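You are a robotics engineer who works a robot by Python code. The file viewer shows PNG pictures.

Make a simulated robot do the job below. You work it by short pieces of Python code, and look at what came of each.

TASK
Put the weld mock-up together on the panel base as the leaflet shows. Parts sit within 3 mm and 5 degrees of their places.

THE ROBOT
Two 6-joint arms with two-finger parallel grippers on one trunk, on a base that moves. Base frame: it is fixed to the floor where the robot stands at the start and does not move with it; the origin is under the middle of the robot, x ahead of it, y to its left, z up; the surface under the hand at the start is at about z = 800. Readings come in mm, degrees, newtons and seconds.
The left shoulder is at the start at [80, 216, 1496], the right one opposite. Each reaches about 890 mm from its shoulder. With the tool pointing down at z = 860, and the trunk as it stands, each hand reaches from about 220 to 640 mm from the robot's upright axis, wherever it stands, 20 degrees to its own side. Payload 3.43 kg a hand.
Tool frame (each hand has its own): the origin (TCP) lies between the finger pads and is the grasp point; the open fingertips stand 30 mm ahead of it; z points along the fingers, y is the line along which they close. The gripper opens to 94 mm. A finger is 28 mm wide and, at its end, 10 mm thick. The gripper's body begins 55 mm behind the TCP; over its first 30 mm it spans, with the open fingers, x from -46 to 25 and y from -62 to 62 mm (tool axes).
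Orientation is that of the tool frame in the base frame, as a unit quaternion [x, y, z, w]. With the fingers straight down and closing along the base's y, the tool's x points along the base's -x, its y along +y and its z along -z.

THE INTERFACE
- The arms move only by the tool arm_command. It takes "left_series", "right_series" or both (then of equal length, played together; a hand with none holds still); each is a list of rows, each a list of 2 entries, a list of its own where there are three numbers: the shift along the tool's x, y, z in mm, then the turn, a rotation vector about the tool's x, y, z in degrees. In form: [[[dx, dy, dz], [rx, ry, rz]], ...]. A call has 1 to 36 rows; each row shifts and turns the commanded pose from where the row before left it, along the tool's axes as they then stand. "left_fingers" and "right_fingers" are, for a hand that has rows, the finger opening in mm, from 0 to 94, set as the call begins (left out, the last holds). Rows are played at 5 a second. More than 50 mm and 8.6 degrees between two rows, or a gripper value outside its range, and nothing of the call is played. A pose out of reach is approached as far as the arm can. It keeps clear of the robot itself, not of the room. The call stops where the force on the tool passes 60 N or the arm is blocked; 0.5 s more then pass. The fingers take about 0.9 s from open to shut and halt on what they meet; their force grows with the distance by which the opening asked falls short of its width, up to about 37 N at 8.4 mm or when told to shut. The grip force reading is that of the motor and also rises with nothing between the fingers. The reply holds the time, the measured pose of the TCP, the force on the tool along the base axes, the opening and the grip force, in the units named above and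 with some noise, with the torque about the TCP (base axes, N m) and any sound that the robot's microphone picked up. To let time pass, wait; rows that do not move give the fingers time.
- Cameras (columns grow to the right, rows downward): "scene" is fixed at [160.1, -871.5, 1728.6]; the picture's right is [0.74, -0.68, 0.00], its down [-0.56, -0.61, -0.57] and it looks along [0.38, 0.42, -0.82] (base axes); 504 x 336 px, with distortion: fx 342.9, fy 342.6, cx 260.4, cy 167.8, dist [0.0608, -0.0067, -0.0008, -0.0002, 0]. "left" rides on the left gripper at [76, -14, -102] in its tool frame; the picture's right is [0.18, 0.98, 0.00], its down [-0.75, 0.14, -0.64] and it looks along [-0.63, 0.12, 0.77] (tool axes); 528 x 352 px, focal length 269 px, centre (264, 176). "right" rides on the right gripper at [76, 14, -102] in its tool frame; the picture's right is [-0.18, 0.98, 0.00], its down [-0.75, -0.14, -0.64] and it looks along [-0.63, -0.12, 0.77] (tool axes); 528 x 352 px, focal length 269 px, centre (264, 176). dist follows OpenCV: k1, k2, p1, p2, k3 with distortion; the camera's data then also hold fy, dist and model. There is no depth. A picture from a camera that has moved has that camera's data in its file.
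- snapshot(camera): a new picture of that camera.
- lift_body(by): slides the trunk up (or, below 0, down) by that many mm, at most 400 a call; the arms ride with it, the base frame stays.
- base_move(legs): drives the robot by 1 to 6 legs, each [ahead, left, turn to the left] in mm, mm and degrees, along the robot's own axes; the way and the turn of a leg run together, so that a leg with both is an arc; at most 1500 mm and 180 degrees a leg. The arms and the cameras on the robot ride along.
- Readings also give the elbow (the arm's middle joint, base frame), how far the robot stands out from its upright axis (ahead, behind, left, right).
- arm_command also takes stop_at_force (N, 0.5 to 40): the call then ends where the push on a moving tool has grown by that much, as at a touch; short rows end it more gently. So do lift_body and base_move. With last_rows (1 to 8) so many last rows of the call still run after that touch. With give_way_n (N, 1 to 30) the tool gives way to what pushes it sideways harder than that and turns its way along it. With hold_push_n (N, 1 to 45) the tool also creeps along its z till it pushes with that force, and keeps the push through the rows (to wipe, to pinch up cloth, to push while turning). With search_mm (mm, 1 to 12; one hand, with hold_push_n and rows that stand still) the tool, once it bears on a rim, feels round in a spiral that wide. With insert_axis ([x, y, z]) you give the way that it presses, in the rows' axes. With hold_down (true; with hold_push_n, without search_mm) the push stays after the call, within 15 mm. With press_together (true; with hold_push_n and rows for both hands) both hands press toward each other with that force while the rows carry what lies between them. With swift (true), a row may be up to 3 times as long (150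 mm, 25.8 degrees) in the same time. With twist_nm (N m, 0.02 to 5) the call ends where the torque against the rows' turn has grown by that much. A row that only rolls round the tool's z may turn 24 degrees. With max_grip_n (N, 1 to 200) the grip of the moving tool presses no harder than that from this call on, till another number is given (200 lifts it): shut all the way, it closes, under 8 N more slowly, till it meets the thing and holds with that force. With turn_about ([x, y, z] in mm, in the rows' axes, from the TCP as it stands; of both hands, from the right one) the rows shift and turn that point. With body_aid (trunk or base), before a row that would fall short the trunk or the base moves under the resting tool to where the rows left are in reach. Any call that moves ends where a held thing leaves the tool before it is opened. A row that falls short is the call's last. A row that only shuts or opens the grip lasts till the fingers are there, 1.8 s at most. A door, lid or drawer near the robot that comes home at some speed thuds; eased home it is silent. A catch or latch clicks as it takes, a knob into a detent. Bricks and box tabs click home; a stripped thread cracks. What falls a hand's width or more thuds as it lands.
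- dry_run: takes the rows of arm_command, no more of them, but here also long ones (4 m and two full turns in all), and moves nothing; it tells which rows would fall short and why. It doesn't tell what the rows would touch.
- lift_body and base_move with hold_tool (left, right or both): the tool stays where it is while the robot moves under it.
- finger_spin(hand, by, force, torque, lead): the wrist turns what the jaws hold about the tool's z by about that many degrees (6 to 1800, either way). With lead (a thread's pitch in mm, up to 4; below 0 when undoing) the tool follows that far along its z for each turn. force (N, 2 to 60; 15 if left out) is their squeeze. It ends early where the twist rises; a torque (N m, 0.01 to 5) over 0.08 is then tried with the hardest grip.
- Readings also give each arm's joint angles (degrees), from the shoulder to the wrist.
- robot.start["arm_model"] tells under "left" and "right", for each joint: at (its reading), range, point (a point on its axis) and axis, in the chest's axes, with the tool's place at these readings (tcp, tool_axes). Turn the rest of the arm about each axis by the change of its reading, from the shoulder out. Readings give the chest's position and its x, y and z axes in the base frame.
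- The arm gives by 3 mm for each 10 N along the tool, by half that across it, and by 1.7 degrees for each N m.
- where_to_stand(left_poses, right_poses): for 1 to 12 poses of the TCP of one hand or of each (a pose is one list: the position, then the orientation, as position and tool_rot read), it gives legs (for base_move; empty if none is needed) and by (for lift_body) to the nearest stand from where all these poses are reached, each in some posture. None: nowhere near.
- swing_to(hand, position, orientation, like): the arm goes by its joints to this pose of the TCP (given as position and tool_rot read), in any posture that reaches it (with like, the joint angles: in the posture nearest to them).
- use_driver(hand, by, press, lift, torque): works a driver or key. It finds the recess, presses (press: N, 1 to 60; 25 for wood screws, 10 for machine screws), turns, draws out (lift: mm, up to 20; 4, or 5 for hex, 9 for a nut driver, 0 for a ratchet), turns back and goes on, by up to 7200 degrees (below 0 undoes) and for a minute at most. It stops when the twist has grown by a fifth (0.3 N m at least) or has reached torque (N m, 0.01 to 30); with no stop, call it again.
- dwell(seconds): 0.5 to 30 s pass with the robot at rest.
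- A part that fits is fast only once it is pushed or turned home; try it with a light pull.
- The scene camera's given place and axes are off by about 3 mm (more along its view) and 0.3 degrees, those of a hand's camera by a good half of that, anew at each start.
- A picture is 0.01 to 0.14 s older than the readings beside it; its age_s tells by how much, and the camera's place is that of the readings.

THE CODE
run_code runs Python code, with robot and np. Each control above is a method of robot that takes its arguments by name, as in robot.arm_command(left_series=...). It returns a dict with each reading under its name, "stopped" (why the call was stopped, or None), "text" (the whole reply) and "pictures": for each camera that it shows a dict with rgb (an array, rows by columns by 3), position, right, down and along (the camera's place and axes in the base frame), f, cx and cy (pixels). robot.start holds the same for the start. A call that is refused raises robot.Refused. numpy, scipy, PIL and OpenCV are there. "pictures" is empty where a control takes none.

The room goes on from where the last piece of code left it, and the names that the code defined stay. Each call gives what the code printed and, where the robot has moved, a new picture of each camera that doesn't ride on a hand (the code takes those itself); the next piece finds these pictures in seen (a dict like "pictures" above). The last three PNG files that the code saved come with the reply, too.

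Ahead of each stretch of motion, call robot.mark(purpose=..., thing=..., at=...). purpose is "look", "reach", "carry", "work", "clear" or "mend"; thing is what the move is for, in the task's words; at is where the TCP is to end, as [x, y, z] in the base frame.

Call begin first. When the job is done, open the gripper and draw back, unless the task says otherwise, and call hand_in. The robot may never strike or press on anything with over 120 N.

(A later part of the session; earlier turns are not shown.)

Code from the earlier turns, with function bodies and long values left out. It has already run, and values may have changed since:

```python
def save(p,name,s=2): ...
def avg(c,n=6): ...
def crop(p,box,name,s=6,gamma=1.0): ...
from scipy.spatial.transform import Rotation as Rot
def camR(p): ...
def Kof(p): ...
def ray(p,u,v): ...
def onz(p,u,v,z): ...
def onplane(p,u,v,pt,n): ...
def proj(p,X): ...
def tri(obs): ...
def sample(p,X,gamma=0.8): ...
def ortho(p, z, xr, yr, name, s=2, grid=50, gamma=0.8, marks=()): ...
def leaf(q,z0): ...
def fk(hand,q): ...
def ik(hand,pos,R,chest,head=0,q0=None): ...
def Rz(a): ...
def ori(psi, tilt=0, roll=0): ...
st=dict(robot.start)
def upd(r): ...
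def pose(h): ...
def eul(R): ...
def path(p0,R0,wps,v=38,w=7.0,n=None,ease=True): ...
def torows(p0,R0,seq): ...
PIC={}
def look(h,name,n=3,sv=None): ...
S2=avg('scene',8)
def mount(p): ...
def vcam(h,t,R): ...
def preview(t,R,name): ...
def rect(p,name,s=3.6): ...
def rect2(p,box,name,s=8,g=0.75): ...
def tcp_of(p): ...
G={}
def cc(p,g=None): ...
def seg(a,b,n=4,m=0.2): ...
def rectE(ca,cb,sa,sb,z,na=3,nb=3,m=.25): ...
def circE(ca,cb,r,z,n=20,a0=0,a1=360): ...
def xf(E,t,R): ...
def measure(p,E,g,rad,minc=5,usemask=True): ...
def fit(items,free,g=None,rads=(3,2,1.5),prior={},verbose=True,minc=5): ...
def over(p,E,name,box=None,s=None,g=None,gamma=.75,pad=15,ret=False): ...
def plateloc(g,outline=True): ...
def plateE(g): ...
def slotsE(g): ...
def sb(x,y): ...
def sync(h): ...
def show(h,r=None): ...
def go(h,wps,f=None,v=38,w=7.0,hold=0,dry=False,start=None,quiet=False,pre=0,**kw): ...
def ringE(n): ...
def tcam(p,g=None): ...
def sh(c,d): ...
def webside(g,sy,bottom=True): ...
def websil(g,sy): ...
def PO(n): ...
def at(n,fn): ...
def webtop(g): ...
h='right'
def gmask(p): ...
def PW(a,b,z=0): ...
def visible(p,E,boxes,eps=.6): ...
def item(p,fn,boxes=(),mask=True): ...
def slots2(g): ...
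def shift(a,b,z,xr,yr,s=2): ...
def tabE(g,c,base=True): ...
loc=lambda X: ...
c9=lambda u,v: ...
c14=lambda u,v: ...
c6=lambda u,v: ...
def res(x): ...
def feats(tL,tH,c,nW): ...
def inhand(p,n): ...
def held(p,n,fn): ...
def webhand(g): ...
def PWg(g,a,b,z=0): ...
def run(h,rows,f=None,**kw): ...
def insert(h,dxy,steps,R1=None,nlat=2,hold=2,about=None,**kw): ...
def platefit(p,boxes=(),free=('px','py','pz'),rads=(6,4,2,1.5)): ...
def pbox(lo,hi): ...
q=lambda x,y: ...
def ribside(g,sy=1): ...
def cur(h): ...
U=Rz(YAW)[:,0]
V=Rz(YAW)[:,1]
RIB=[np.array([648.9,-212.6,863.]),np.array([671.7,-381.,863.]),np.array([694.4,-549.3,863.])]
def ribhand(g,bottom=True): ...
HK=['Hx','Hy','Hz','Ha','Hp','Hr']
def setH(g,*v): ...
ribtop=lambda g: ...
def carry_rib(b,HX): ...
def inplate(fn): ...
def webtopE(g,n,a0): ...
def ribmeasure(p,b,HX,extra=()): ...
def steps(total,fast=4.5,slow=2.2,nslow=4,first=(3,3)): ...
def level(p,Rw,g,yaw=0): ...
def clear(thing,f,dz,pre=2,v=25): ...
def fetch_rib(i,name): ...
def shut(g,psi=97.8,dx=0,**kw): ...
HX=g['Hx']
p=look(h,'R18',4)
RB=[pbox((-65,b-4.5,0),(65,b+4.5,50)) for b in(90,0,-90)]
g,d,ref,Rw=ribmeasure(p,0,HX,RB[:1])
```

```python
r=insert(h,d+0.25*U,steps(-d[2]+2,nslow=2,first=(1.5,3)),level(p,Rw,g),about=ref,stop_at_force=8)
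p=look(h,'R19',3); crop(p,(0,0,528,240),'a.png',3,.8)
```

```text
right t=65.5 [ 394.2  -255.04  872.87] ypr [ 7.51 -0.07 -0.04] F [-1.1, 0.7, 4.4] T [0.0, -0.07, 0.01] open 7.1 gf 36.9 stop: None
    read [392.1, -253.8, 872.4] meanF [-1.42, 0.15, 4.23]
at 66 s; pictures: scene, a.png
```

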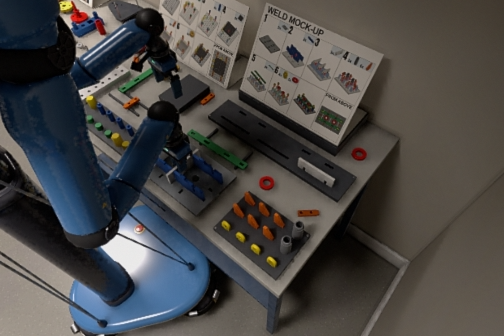

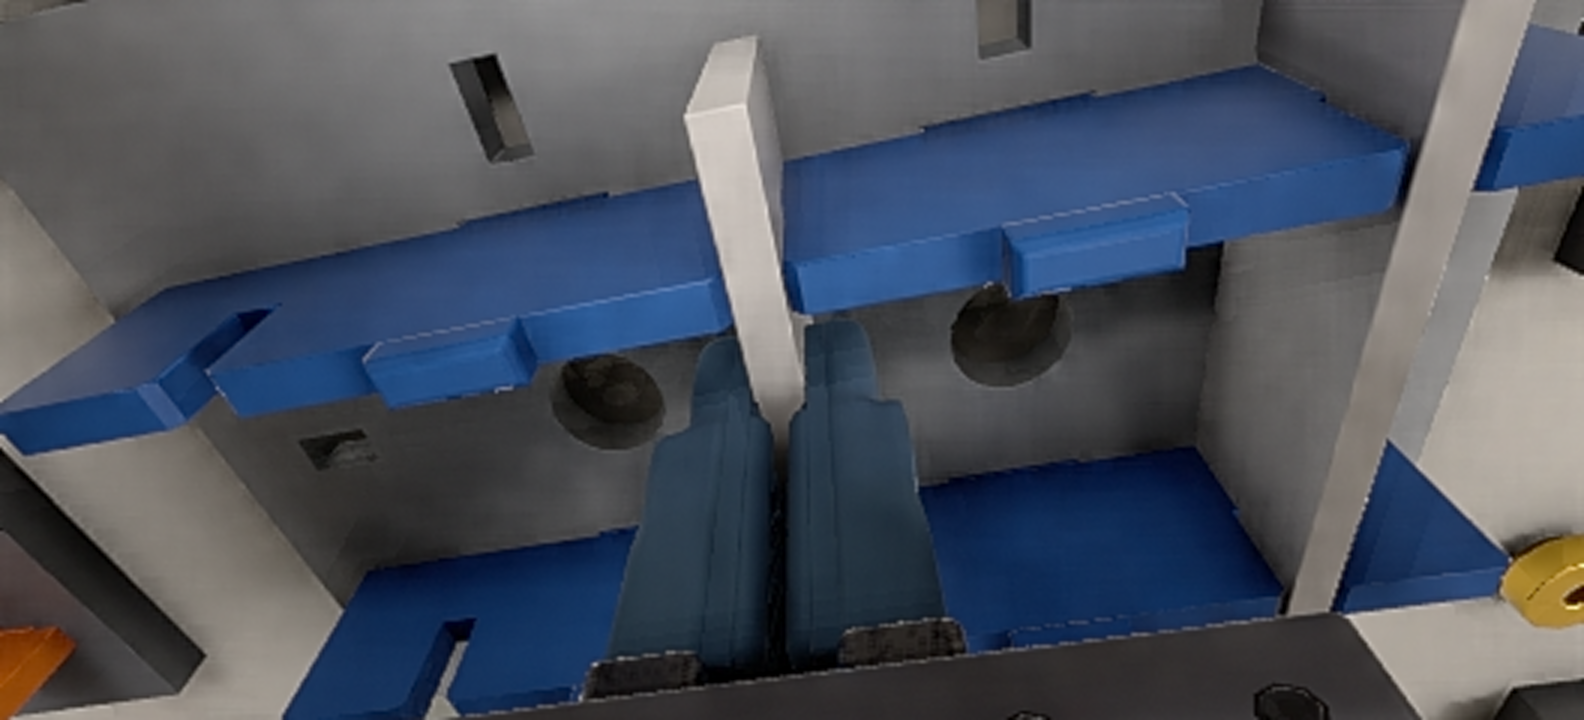

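```python
clear('second white rib',28,42)
RIB[2]=RIB[2]+[-0.3,0.5,0]
g=fetch_rib(2,'R20')
```

```text
right t=67.9 [ 393.31 -255.39  912.31] ypr [ 7.53 -0.11 -0.03] F [-0.3, 0.3, -0.6] T [0.02, -0.01, 0.0] open 27.6 gf 0.0 stop: None
right t=71.6 [ 696.37 -557.73  862.4 ] ypr [97.98 -0.23  0.23] F [-0.2, 0.3, 1.1] T [-0.01, 0.02, 0.0] open 27.6 gf 0.1 stop: None
7 [-9.81, -2.27, 53.0, 1.54, 0.0, 0.0]
21 [-9.78, 0.68, 53.0, -0.04, 0.0, 0.0]
13 [-9.78, 3.08, 53.0, -0.14, 0.0, 0.0]
a.png (150, 0, 400, 240) 3
at 72 s; pictures: scene, a.png
```

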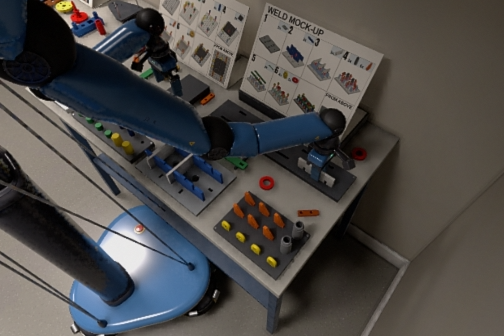

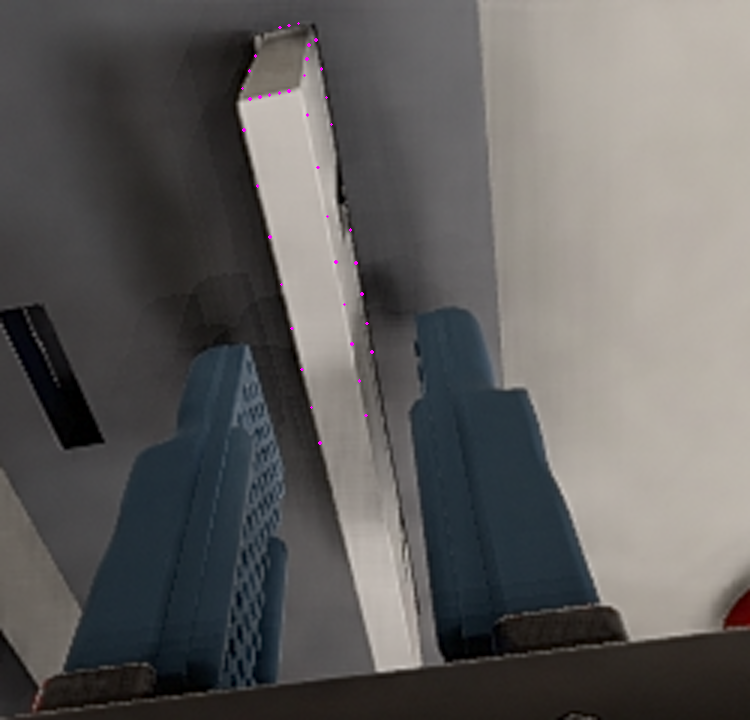

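```python
def carry_rib(b,HX):
    t0,_=cur(h); tgt=PW(HX,b); tgt[2]=929
    robot.mark(purpose='carry',thing='white rib',at=[float(tgt[0]),float(tgt[1]),872])
    mid=t0+[0,0,64]; 
    return go(h,[(t0+[0,0,18],None,12),(mid,None,28),(mid*.8+tgt*.2+[0,0,17],ori(80)),(mid*.1+tgt*.9+[0,0,15],ori(14)),(tgt,ori(7.8),20)],hold=2,w=8)
shut(g); HX=g['Hx']-.3
assert 5<st['right_opening']<9
r=carry_rib(-90,HX)
p=look(h,'R21',4)
g,d,ref,Rw=ribmeasure(p,-90,HX,RB[:2])
```

```text
right t=72.7 [ 696.51 -560.42  861.27] ypr [97.97  0.04 -0.26] F [-0.5, -0.7, 0.4] T [0.02, 0.02, 0.02] open 6.7 gf 36.8 stop: None
right t=77.0 [ 405.74 -342.26  930.15] ypr [ 7.69 -0.15 -0.01] F [-0.3, -0.7, -0.5] T [0.01, 0.01, -0.02] open 6.7 gf 36.6 stop: None
px=402.86(0.13) py=-252.87(0.14) pz=817.50(0.33) pyaw=7.84(0.06)
   n,med|r|: [(45, 0.12)]
WNa=0.27(0.04) WNb=0.60(0.09) WFa=0.36(0.07) WFb=-0.00(1.00)
   n,med|r|: [(37, 0.15), (23, 0.12)]
Hx=-11.25(0.18) Hy=-0.55(0.14) Ha=-0.01(0.13) Hp=0.11(0.15) Hr=0.54(0.13) Hz=56.90(1.29)
   n,med|r|: [(32, 0.09)]
delta [ -1.79  -0.53 -55.72] in plate [ -1.85  -0.28 -55.72] ypr [7.68 0.26 0.53]
a.png (0, 0, 528, 240) 3
at 77 s; pictures: scene, a.png
```

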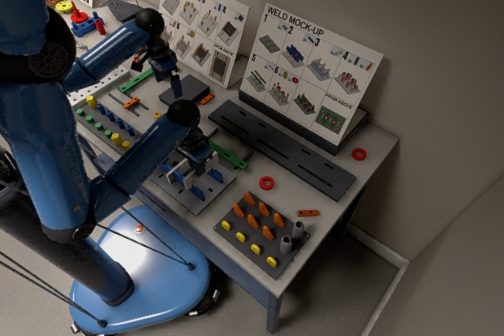

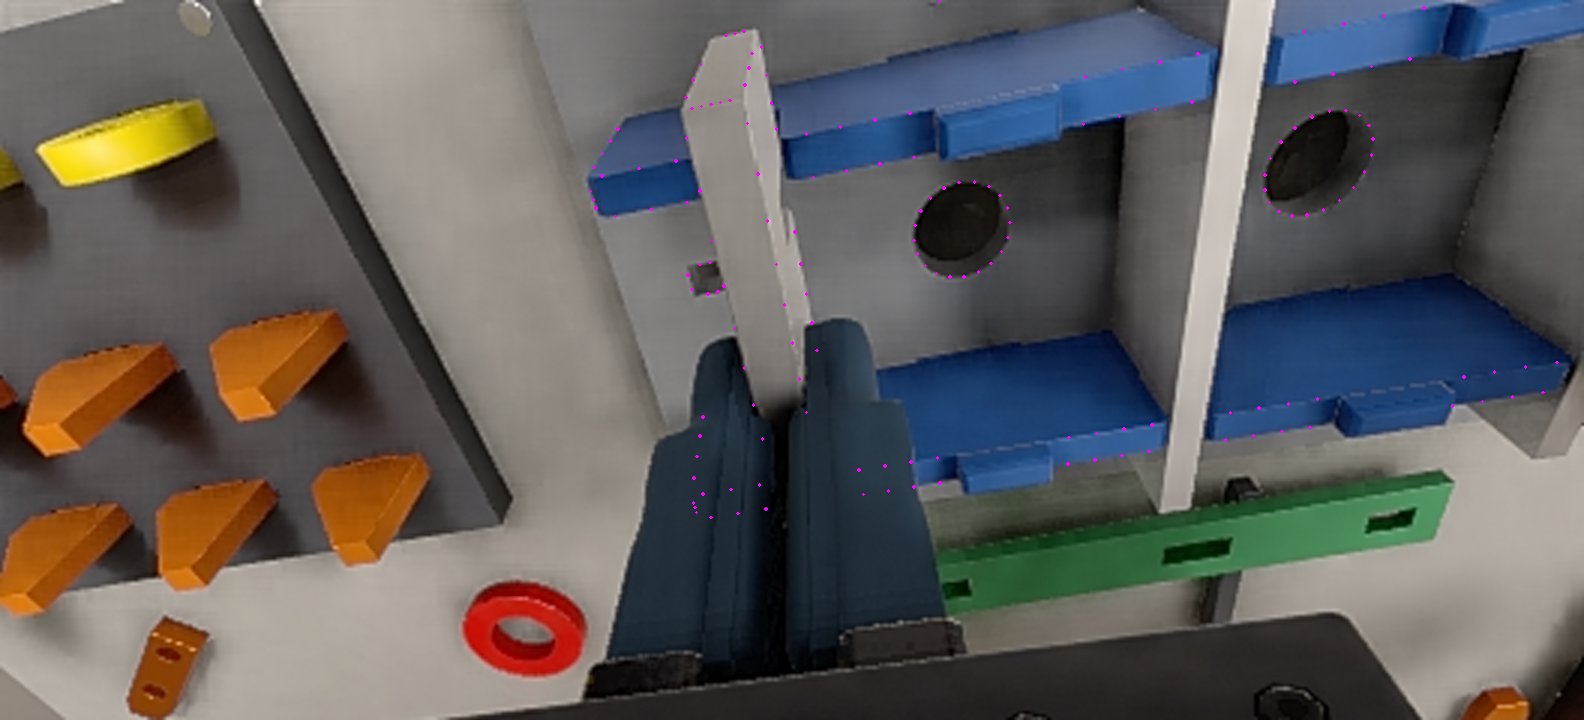

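```python
setH(g,HX,-.2,53.6,0,0,0)
fit([(p,held(p,'H',ribhand))],['Hx','Hy','Ha','Hp','Hr'],g=g,rads=(2,1.5),prior={'Ha':(0,.2),'Hr':(0,.4),'Hp':(0,.6)})
w,Rw=inhand(p,'H')(g); ref=w+Rw@[0,0,20]; d=PWg(g,0.25,-90,20)-ref; print(d,Rot.from_matrix(Rw).as_euler('ZYX',degrees=True))
r=insert(h,d,steps(-d[2]+1.3,nslow=2,first=(2.5,3)),level(p,Rw,g),about=ref,stop_at_force=8)
p=look(h,'R22',3); crop(p,(0,0,528,240),'a.png',3,.8)
```

```text
Hx=-10.85(0.10) Hy=-0.41(0.14) Ha=-0.07(0.15) Hp=-0.10(0.12) Hr=0.39(0.12)
   n,med|r|: [(30, 0.18)]
[ -1.06  -0.62 -59.02] [7.62 0.05 0.38]
right t=80.7 [ 404.55 -344.    871.91] ypr [ 7.74  0.15 -0.28] F [-0.5, -4.4, 3.9] T [-0.06, -0.13, 0.05] open 6.7 gf 37.3 stop: None
    read [404.6, -342.5, 871.2] meanF [-0.18, -4.55, 3.47]
at 81 s; pictures: scene, a.png
```

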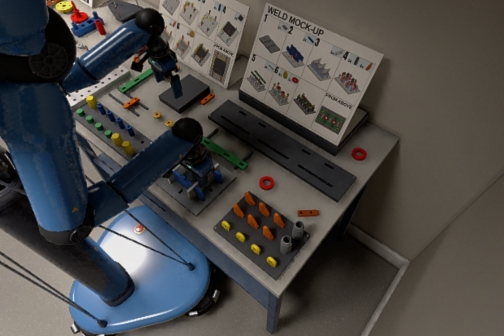

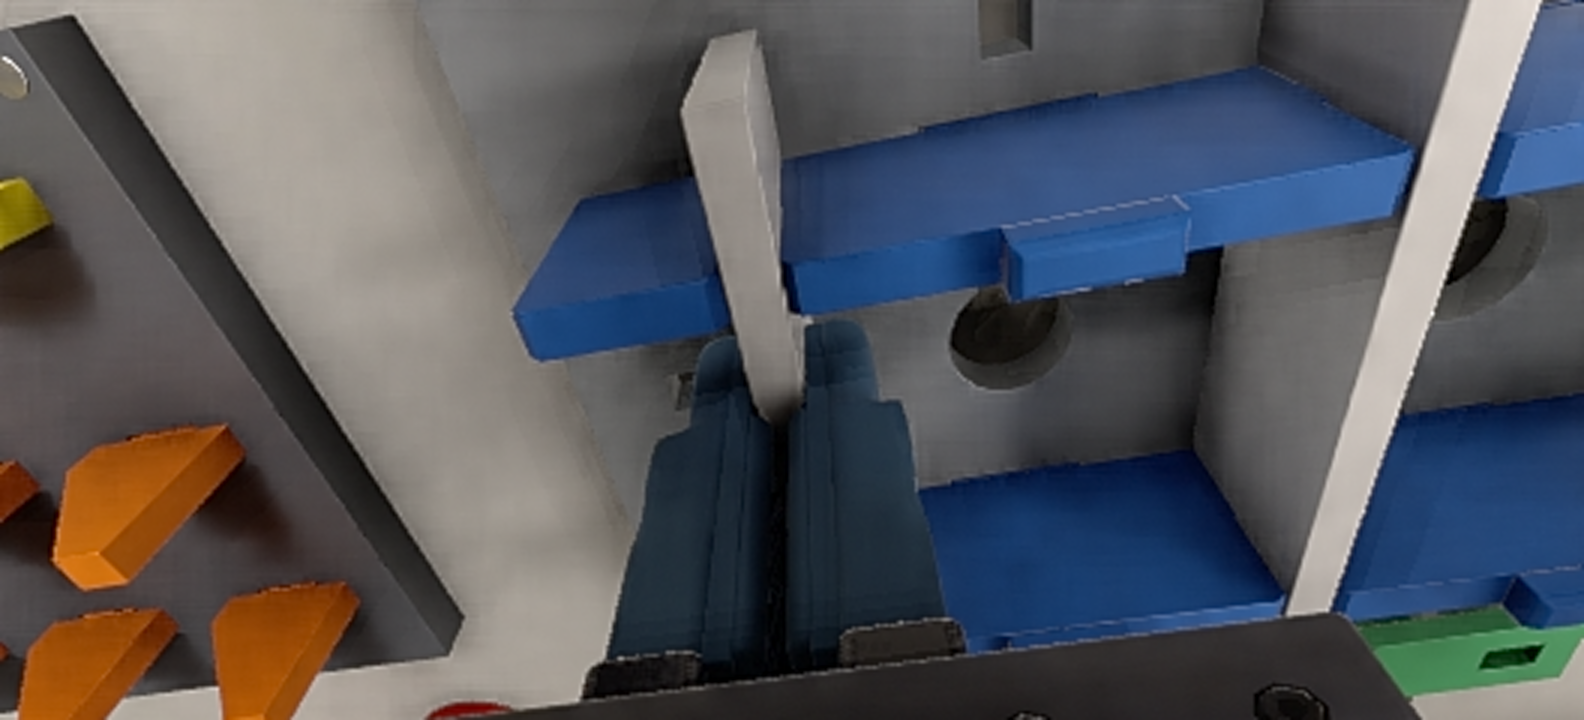

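```python
crop(PIC['R22'],(0,125,160,240),'a.png',8,.8)
crop(PIC['R0'],(150,60,340,200),'b.png',7,.7)
crop(S2,(265,205,320,270),'c.png',16,.7)
r0=cc(PIC['R0']); r3=cc(PIC['R3']); r21=cc(PIC['R21']); r22=cc(PIC['R22'])
print('tray corner',tri([(r3,667/3,346/3),(r21,501/3,523/3),(r22,449/3,655/3),(r0,994/3,391/3)]))
print('gusset near-left top corner',tri([(r3,490/3,146/3),(r21,274/3,414/3),(r22,129/3,583/3),(r0,948/3,293/3)]))
```

```text
tray corner (array([ 501.88, -448.67,  819.62]), [array([-0.7, -0.1]), array([-0.5,  1. ]), array([ 1.1, -0.5]), array([ 0.2, -0.5])])
gusset near-left top corner (array([ 429.28, -472.23,  863.71]), [array([-1.4, -1.3]), array([-0.5,  1.2]), array([ 2.4, -0.3]), array([ 0.2, -0.2])])
at 81 s; pictures: a.png, b.png, c.png
```

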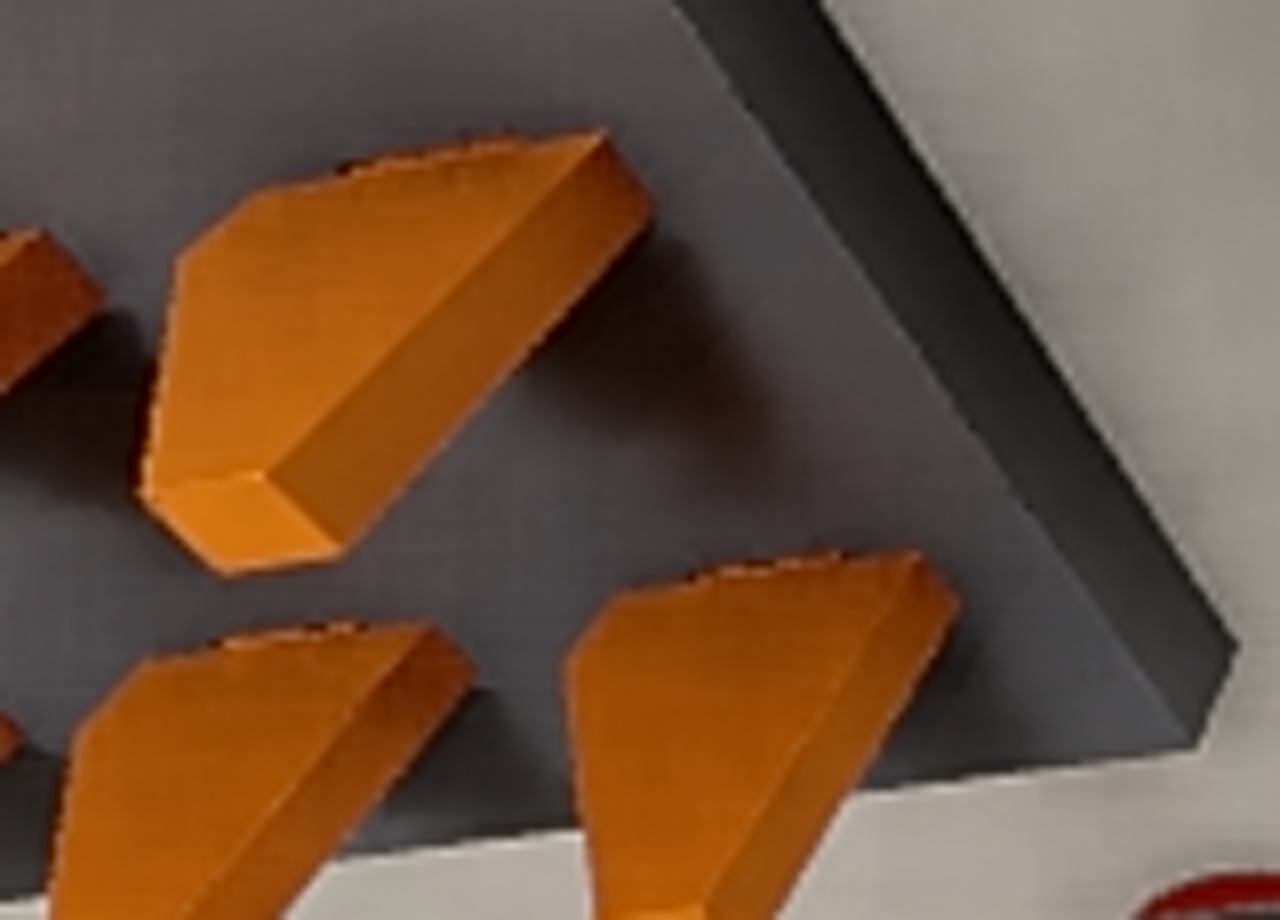

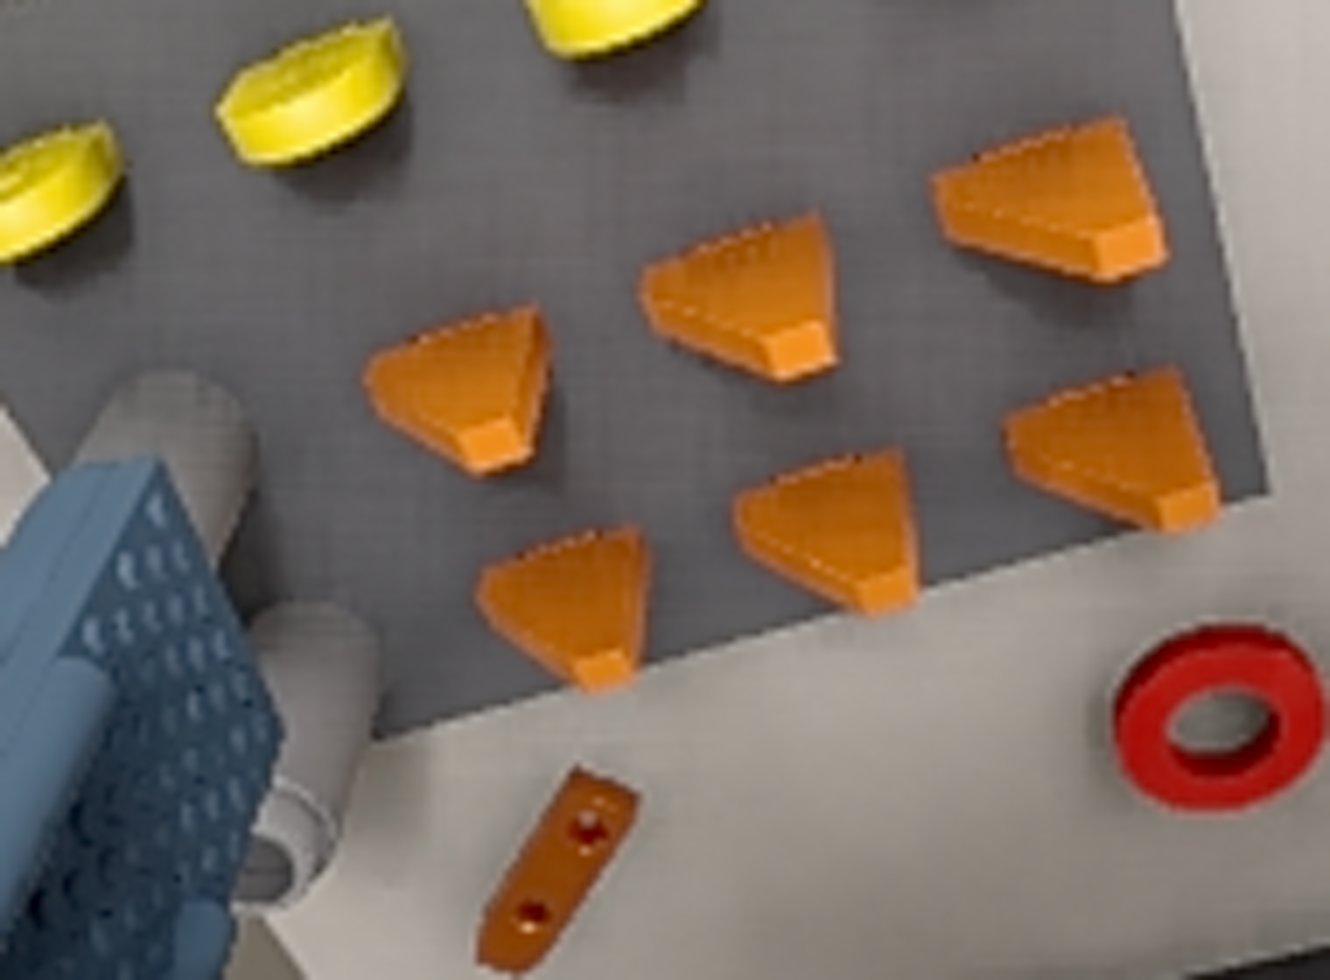

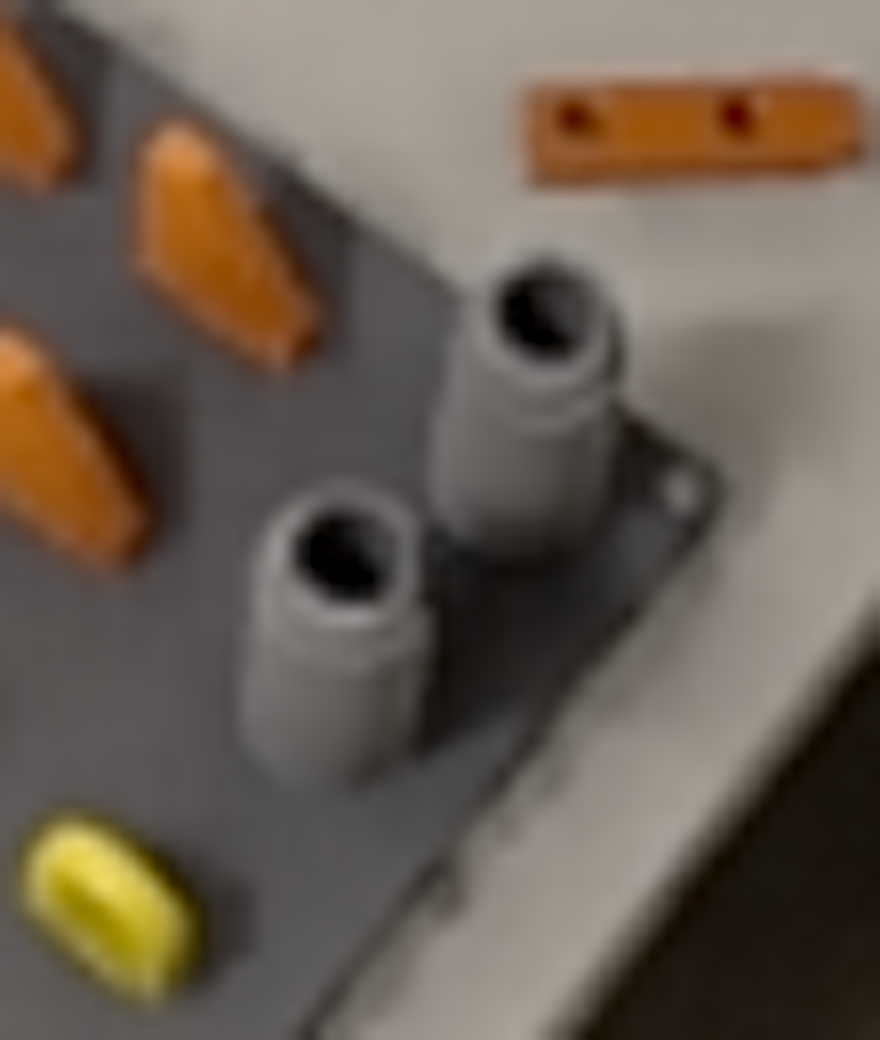

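```python
cc0=cc
def cc(p,g=None):
    g=g or G; q=cc0(p,g); n=p.get('name')
    if n and n+'_x' in g: q['position']=q['position']+[g[n+'_x'],g[n+'_y'],g[n+'_z']]
    return q
def nuis(names,g):
    fr=[];pr={}
    for n in names:
        PIC[n]['name']=n
        for a in'xyz': g.setdefault(n+'_'+a,0.); fr.append(n+'_'+a); pr[n+'_'+a]=(0.,.8)
    return fr,pr
G.update(gi=17.4,go=17.6,gt=10.,gH=44.,gh=10.,gT=8.)
def gprof(g): return [(g['gi'],0),(g['gi'],g['gH']),(g['gi']-g['gt'],g['gH']),(-g['go'],g['gh']),(-g['go'],0)]
def prismE(prof,T,camloc,ns=None,skip=()):
    # visible edges of a convex prism (profile in x,z, counter-clockwise), camera in local coordinates
    P_=np.array(prof,float); n=len(P_); fv=[]
    for i in range(n):
        a,b=P_[i],P_[(i+1)%n]; nr=np.array([b[1]-a[1],a[0]-b[0]]); fv.append(np.dot(nr,camloc[[0,2]]-a)>0)
    spec=[]
    for i in range(n):
        L=np.linalg.norm(P_[i]-P_[(i+1)%n])
        for s in(1,-1):
            if i not in skip and (fv[i] or s*camloc[1]>T/2): spec.append(('e',i,s,max(2,int(L/4))))
        if (fv[i] or fv[i-1]): spec.append(('c',i,0,3))
    return spec
def prismPts(prof,T,spec):
    n=len(prof);E=[]
    for k,i,s,m in spec:
        a,b=prof[i],prof[(i+1)%n]
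        E.append(seg((a[0],s*T/2,a[1]),(b[0],s*T/2,b[1]),m,.18) if k=='e' else seg((a[0],-T/2,a[1]),(a[0],T/2,a[1]),m,.28))
    return np.vstack(E)
def gussetfn(p,posefn,g=None,skip=(4,)):
    g=g or G; t,R=posefn(g); spec=prismE(gprof(g),8,R.T@(cc(p,g)['position']-t),skip=skip)
    return lambda g: xf(prismPts(gprof(g),g['gT'],spec),*posefn(g))
# tray grid
G.update(Tx=427.5,Ty=-490.,Tz=819.8,Tu=55.,Tv=55.)
def gpose(i,j):
    n='g%d%d'%(i,j)
    return lambda g:(np.array([g['Tx'],g['Ty'],g['Tz']])+U*(g['Tu']*i+g.get(n+'u',0))-V*(g['Tv']*j+g.get(n+'v',0)),Rz(97.8))
r0=cc(PIC['R0'])
for u_,v_ in((1166,256),(837,362),(533,462),(1220,520),(920,602),(637,685)): print(onz(r0,150+u_/7,60+v_/7,863.7))
Sc=cc(S2)
for z in(885,890,895): print(z,onz(Sc,265+348/16,205+552/16,z),onz(Sc,265+540/16,205+315/16,z))
print('base',onz(Sc,265+328/16,205+715/16,820),onz(Sc,265+517/16,205+478/16,820))
```

```text
[ 428.33 -471.72  863.7 ]
[ 436.66 -526.23  863.7 ]
[ 445.34 -580.62  863.7 ]
[ 478.84 -465.37  863.7 ]
[ 486.05 -519.56  863.7 ]
[ 494.58 -574.38  863.7 ]
885 [ 454.46 -656.83  885.  ] [ 508.51 -648.94  885.  ]
890 [ 452.73 -658.1   890.  ] [ 506.45 -650.26  890.  ]
895 [ 451.   -659.38  895.  ] [ 504.4  -651.58  895.  ]
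base [ 453.1  -658.99  820.  ] [ 509.13 -650.83  820.  ]
at 81 s; pictures: none, as the robot has not moved
```

```python
c0=np.array([428.6,-471.9,0])-4*U-17.4*V; G.update(Tx=c0[0],Ty=c0[1],Tu=50.,Tv=55.)
names=['R22','R21','R3','R0','R1','R18']; fr,pr=nuis(names,G)
its=[(PIC[k],gussetfn(PIC[k],gpose(i,j))) for k in names for i in(0,1) for j in(0,1,2) if not(k=='R22' and (i,j)!=(0,0)) and not(k=='R18' and (i,j)!=(1,0))]
fit(its,['Tx','Ty','Tz','Tu','Tv','go','gt','gH','gh']+fr,rads=(3,2,1.5),prior=pr)
over(PIC['R22'],np.vstack([i[1](G) for i in its if i[0] is PIC['R22']]),'a.png')
over(PIC['R3'],np.vstack([i[1](G) for i in its if i[0] is PIC['R3']]),'b.png')
r22=cc(PIC['R22']); t_,R_=gpose(0,0)(G)
for u_,v_ in((343,172),(515,137),(255,192),(603,130)): print(R_.T@(onz(r22,u_/8,125+v_/8,G['Tz'])-t_))
```

```text
Tx=433.40(0.88) Ty=-492.64(0.93) Tz=808.00(1.11) Tu=52.61(0.23) Tv=57.77(0.26) go=18.39(0.18) gt=10.94(0.08) gH=45.51(0.22) gh=10.17(0.18) R22_x=1.12(0.79) R22_y=4.46(1.01) R22_z=-5.32(0.74) R21_x=0.60(0.73) R21_y=3.63(0.93) R21_z=0.00(0.55) R3_x=3.12(0.79) R3_y=-0.23(0.87) R3_z=-0.34(0.56) R0_x=-0.46(0.73) R0_y=-5.02(1.00) R0_z=3.16(0.80) R1_x=-1.28(0.74) R1_y=-6.33(1.00) R1_z=1.61(0.64) R18_x=-0.38(0.74) R18_y=8.23(1.33) R18_z=-0.21(0.64)
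   n,med|r|: [(47, 0.11), (47, 0.09), (47, 0.11), (2, 0.32), (47, 0.11), (45, 0.11), (32, 0.22), (58, 0.21), (47, 0.11), (33, 0.2), (55, 0.21), (47, 0.09), (47, 0.09), (46, 0.09), (53, 0.19), (53, 0.11), (45, 0.11), (56, 0.29), (40, 0.11), (46, 0.09), (58, 0.12), (53, 0.11), (44, 0.19), (49, 0.2), (54, 0.2), (47, 0.1)]
a.png (3, 129, 95, 211) 10
b.png (0, 8, 214, 153) 6
[-8.38  4.78  0.  ]
[9.36 5.27 0.  ]
[-17.8    4.32   0.  ]
[17.55  4.49  0.  ]
at 81 s; pictures: a.png, b.png
```

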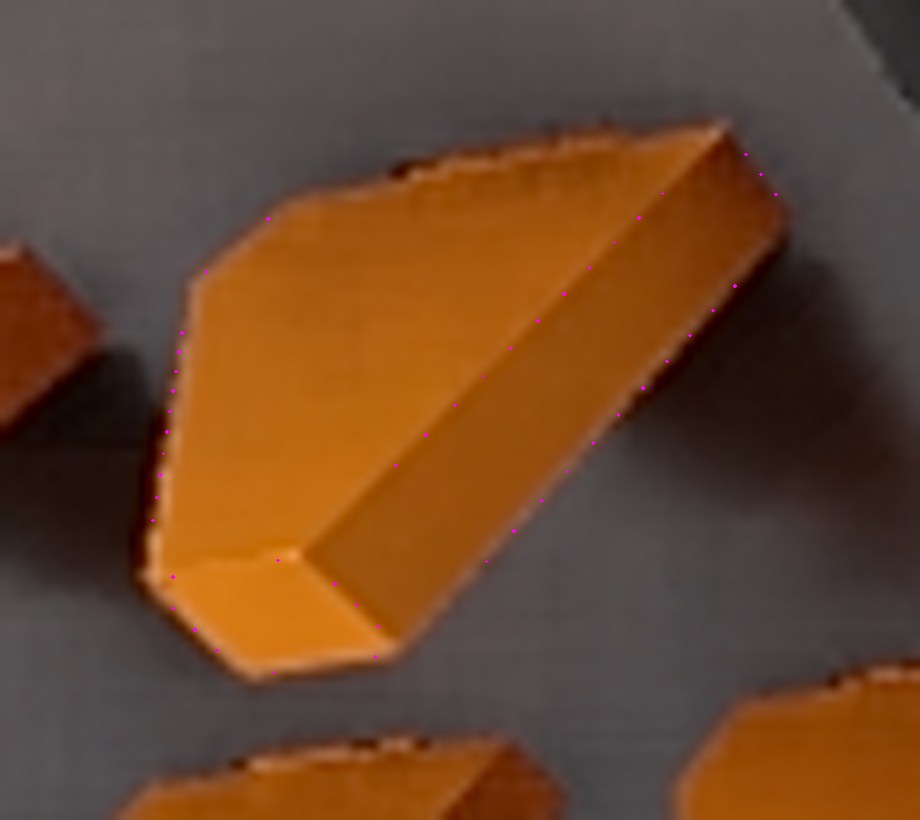

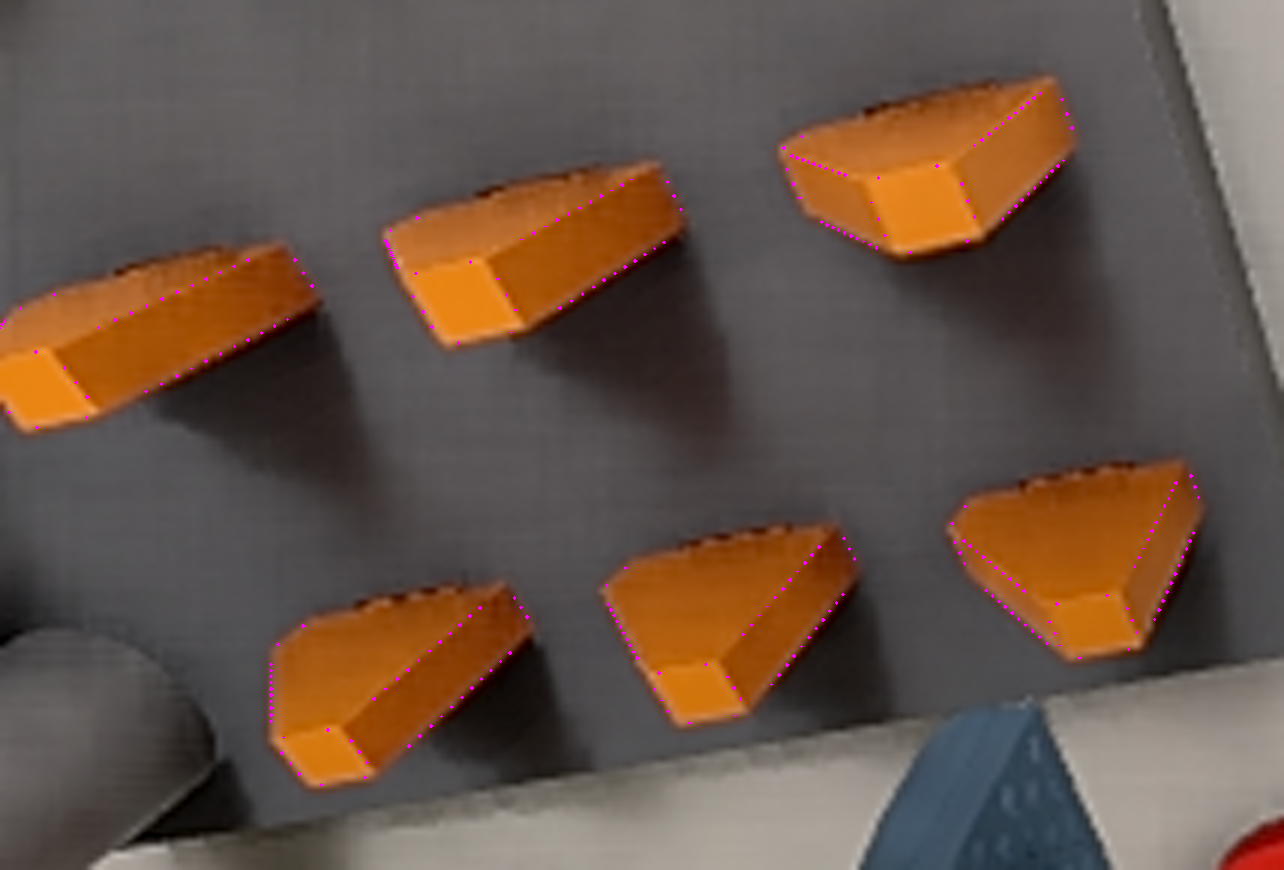

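```python
for k in fr: G[k]=0.
G.update(Tx=c0[0],Ty=c0[1],Tu=50.,Tv=55.,Tz=819.8,gi=17.4,go=17.6,gt=10.,gH=44.,gh=10.,gT=8.)
prw={k:(0.,.5) for k in fr}
fit(its,['Tx','Ty','Tz','go','gt','gH','gh','gT']+fr,rads=(3,2,1.5),prior=prw)
r22=cc(PIC['R22']); t_,R_=gpose(0,0)(G)
for u_,v_ in((343,172),(515,137),(255,192),(603,130)): print(R_.T@(onz(r22,u_/8,125+v_/8,G['Tz'])-t_))
over(PIC['R22'],np.vstack([i[1](G) for i in its if i[0] is PIC['R22']]),'a.png')
```

```text
Tx=427.82(0.32) Ty=-489.17(0.33) Tz=820.10(0.40) go=16.68(0.07) gt=10.42(0.05) gH=43.27(0.10) gh=9.63(0.16) gT=7.55(0.03) R22_x=0.60(0.44) R22_y=1.04(0.54) R22_z=-1.27(0.54) R21_x=-0.01(0.32) R21_y=0.17(0.34) R21_z=0.93(0.42) R3_x=-0.34(0.32) R3_y=-0.29(0.34) R3_z=-0.16(0.39) R0_x=0.42(0.34) R0_y=0.20(0.34) R0_z=-1.28(0.45) R1_x=-0.35(0.33) R1_y=-1.10(0.34) R1_z=0.05(0.39) R18_x=-0.04(0.37) R18_y=-0.11(0.43) R18_z=0.75(0.53)
   n,med|r|: [(47, 0.11), (47, 0.1), (47, 0.11), (1, 0.51), (47, 0.11), (45, 0.11), (32, 0.3), (59, 0.19), (47, 0.1), (33, 0.19), (55, 0.19), (47, 0.1), (47, 0.1), (46, 0.1), (53, 0.19), (53, 0.1), (45, 0.11), (56, 0.29), (40, 0.11), (46, 0.09), (58, 0.11), (53, 0.11), (44, 0.19), (49, 0.21), (54, 0.21), (47, 0.11)]
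[-7.09  4.55  0.  ]
[9.77 5.02 0.  ]
[-16.04   4.12   0.  ]
[17.55  4.28  0.  ]
a.png (3, 129, 95, 211) 10
at 81 s; pictures: a.png
```

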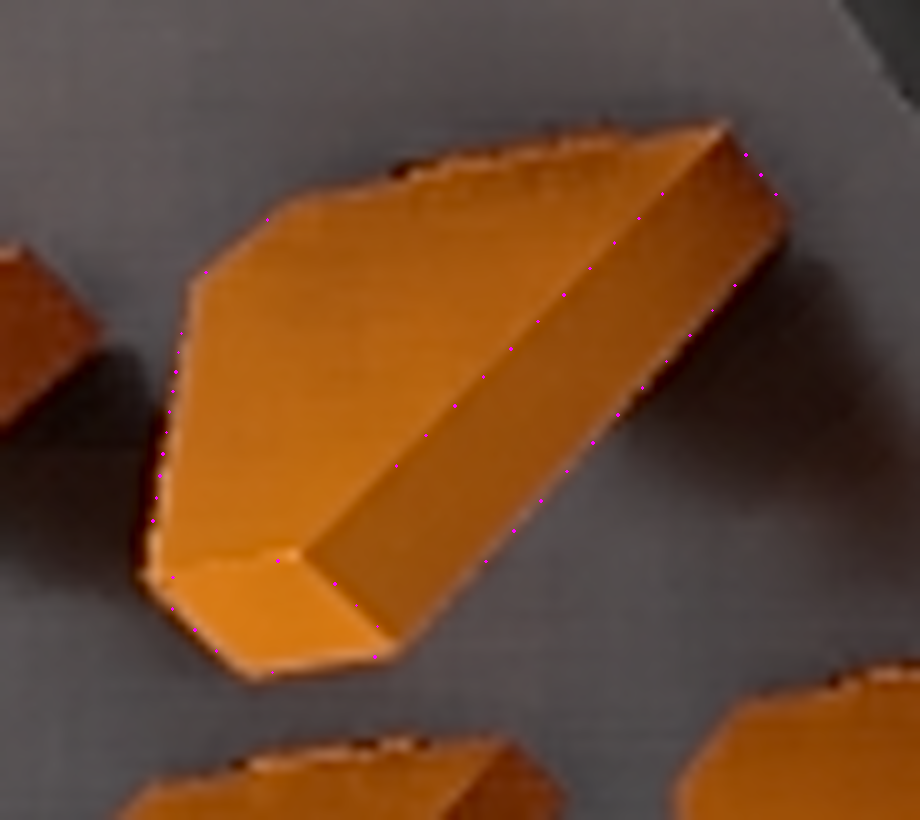

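```python
G.update(gi=16.9,go=17.1,Tx=427.75,Ty=-488.7)
clear('third white rib',28,42)
robot.mark(purpose='reach',thing='first pipe',at=[453,-658.5,881])
r=go(h,[((412,-390,932),ori(7.8)),((450,-635,938),None),((453,-658.5,927),None,20)],f=46,hold=2)
p=look(h,'R23',4,'a.png')
```

```text
right t=83.7 [ 405.19 -341.49  911.36] ypr [ 7.81  0.11 -0.26] F [-0.1, 0.1, 1.0] T [0.02, -0.01, 0.02] open 27.9 gf 0.0 stop: None
right t=86.3 [ 451.48 -657.82  928.05] ypr [ 7.87 -0.3   0.07] F [0.2, -0.6, -0.1] T [0.03, -0.01, 0.01] open 45.9 gf 0.0 stop: None
at 86 s; pictures: scene, a.png
```

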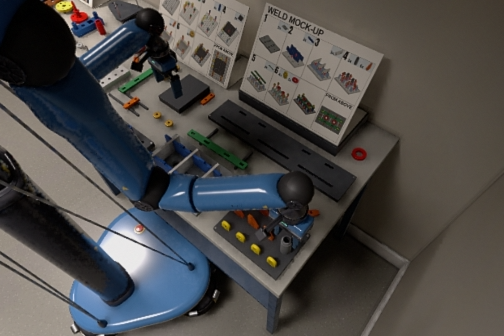

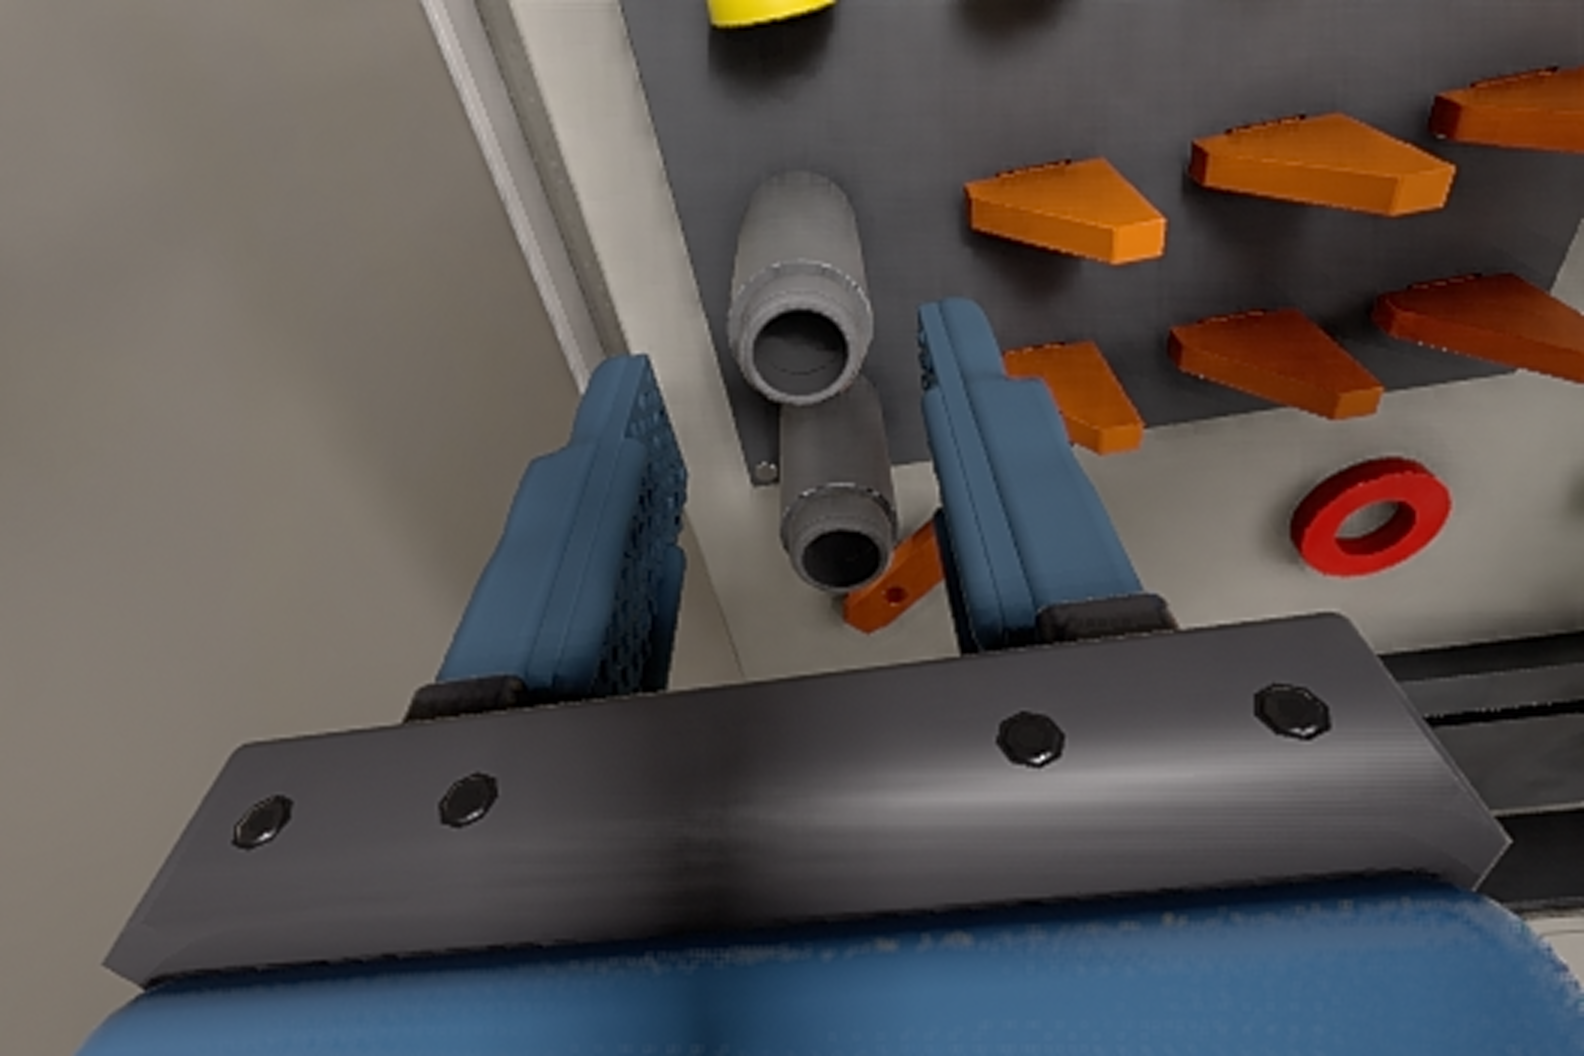

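```python
G.update(pR=15.,pr=9.,pH=68.,pS=58.,pr2=12.4)
def pipeloc(g,camloc,base=True):
    az=np.degrees(np.arctan2(camloc[1],camloc[0])); D=np.hypot(*camloc[:2]); al=np.degrees(np.arccos(15/D))
    E=[circE(0,0,g['pr'],g['pH'],24),circE(0,0,g['pR'],g['pS'],9,az-55,az+55)]
    if base: E.append(circE(0,0,g['pR'],0,9,az-60,az+60))
    for s in(1,-1):
        a=np.radians(az+s*al); q=np.array([np.cos(a),np.sin(a),0])*g['pR']; E.append(seg(q+[0,0,3],q+[0,0,g['pS']-3],6,.05))
    return np.vstack(E)
def pipefn(p,posefn,g=None,base=True):
    g=g or G; t,R=posefn(g); cl=R.T@(cc(p,g)['position']-t)
    return lambda g: xf(pipeloc(g,cl,base),*posefn(g))
fr,pr=nuis(['R23'],G)
fit([(p,gussetfn(p,gpose(i,j))) for i in(0,1) for j in(1,2)],fr,rads=(3,2,1.5))
c=cc(p); print(onz(c,800/3,353/3,888),onz(c,841/3,558/3,888),onz(c,800/3,171/3,820))
X=onz(c,800/3,353/3,888); X2=onz(c,841/3,558/3,888)
G.update(q1x=X[0],q1y=X[1],q1z=820.,q1a=0.,q2x=X2[0],q2y=X2[1],q2z=820.,q2a=0.)
its=[(p,pipefn(p,PO('q1'))),(p,pipefn(p,PO('q2'),base=False))]
fit(its,['q1x','q1y','q2x','q2y','pR','pr','pH','pS'],rads=(3,2,1.5))
over(p,np.vstack([i[1](G) for i in its]),'a.png')
```

```text
R23_x=0.70(0.09) R23_y=-0.82(0.10) R23_z=-1.28(0.18)
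   n,med|r|: [(49, 0.2), (47, 0.22), (44, 0.28), (16, 0.1)]
[ 450.33 -657.66  888.  ] [ 504.36 -650.11  888.  ] [ 435.88 -656.33  820.  ]
q1x=450.88(0.19) q1y=-657.51(0.04) q2x=505.11(0.36) q2y=-649.95(0.06) pR=14.94(0.08) pr=9.37(0.04) pH=67.57(0.39) pS=58.90(0.44)
   n,med|r|: [(51, 0.11), (44, 0.12)]
a.png (228, 42, 314, 210) 5
at 86 s; pictures: a.png
```

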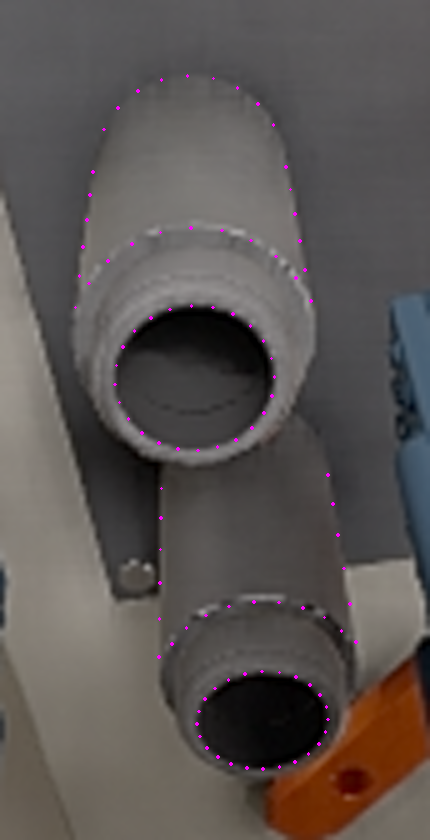

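```python
def tcpc(p,g=None):
    g=g or G; t,R=tcp_of(p); n=p.get('name')
    return (t+[g[n+'_x'],g[n+'_y'],g[n+'_z']] if n and n+'_x' in g else t),R
d=np.array([G['q1x'],G['q1y'],882.5])-tcpc(p)[0]; print(d)
t0,_=cur(h)
r=go(h,[(t0+[d[0],d[1],-15],ori(7.8),20),(t0+d,None,20)],hold=2)
p=look(h,'R24',3)
G.update(pR=15.,pH=68.,pS=59.)
def pipemeas(p,init,free,prior={},base=True,rads=(4,3,2,1.5),mask=True):
    g=setH(dict(G),*init); fn=pipefn(p,inhand(p,'H'),g,base); fit([(p,fn,mask)],free,g=g,rads=rads,prior=prior); return g,fn
g,fn=pipemeas(p,(0,0,62.5,0,0,0),['Hx','Hy','Hz'])
over(p,fn(g),'a.png')
```

```text
[ -1.3    1.12 -44.27]
right t=87.6 [ 450.18 -658.73  882.97] ypr [ 7.82 -0.15 -0.03] F [-0.7, 0.4, 0.4] T [-0.01, 0.0, -0.02] open 45.9 gf 0.1 stop: None
Hx=-0.68(0.18) Hy=0.44(0.04) Hz=63.01(0.25)
   n,med|r|: [(51, 0.13)]
a.png (222, 65, 310, 196) 7
at 88 s; pictures: scene, a.png
```

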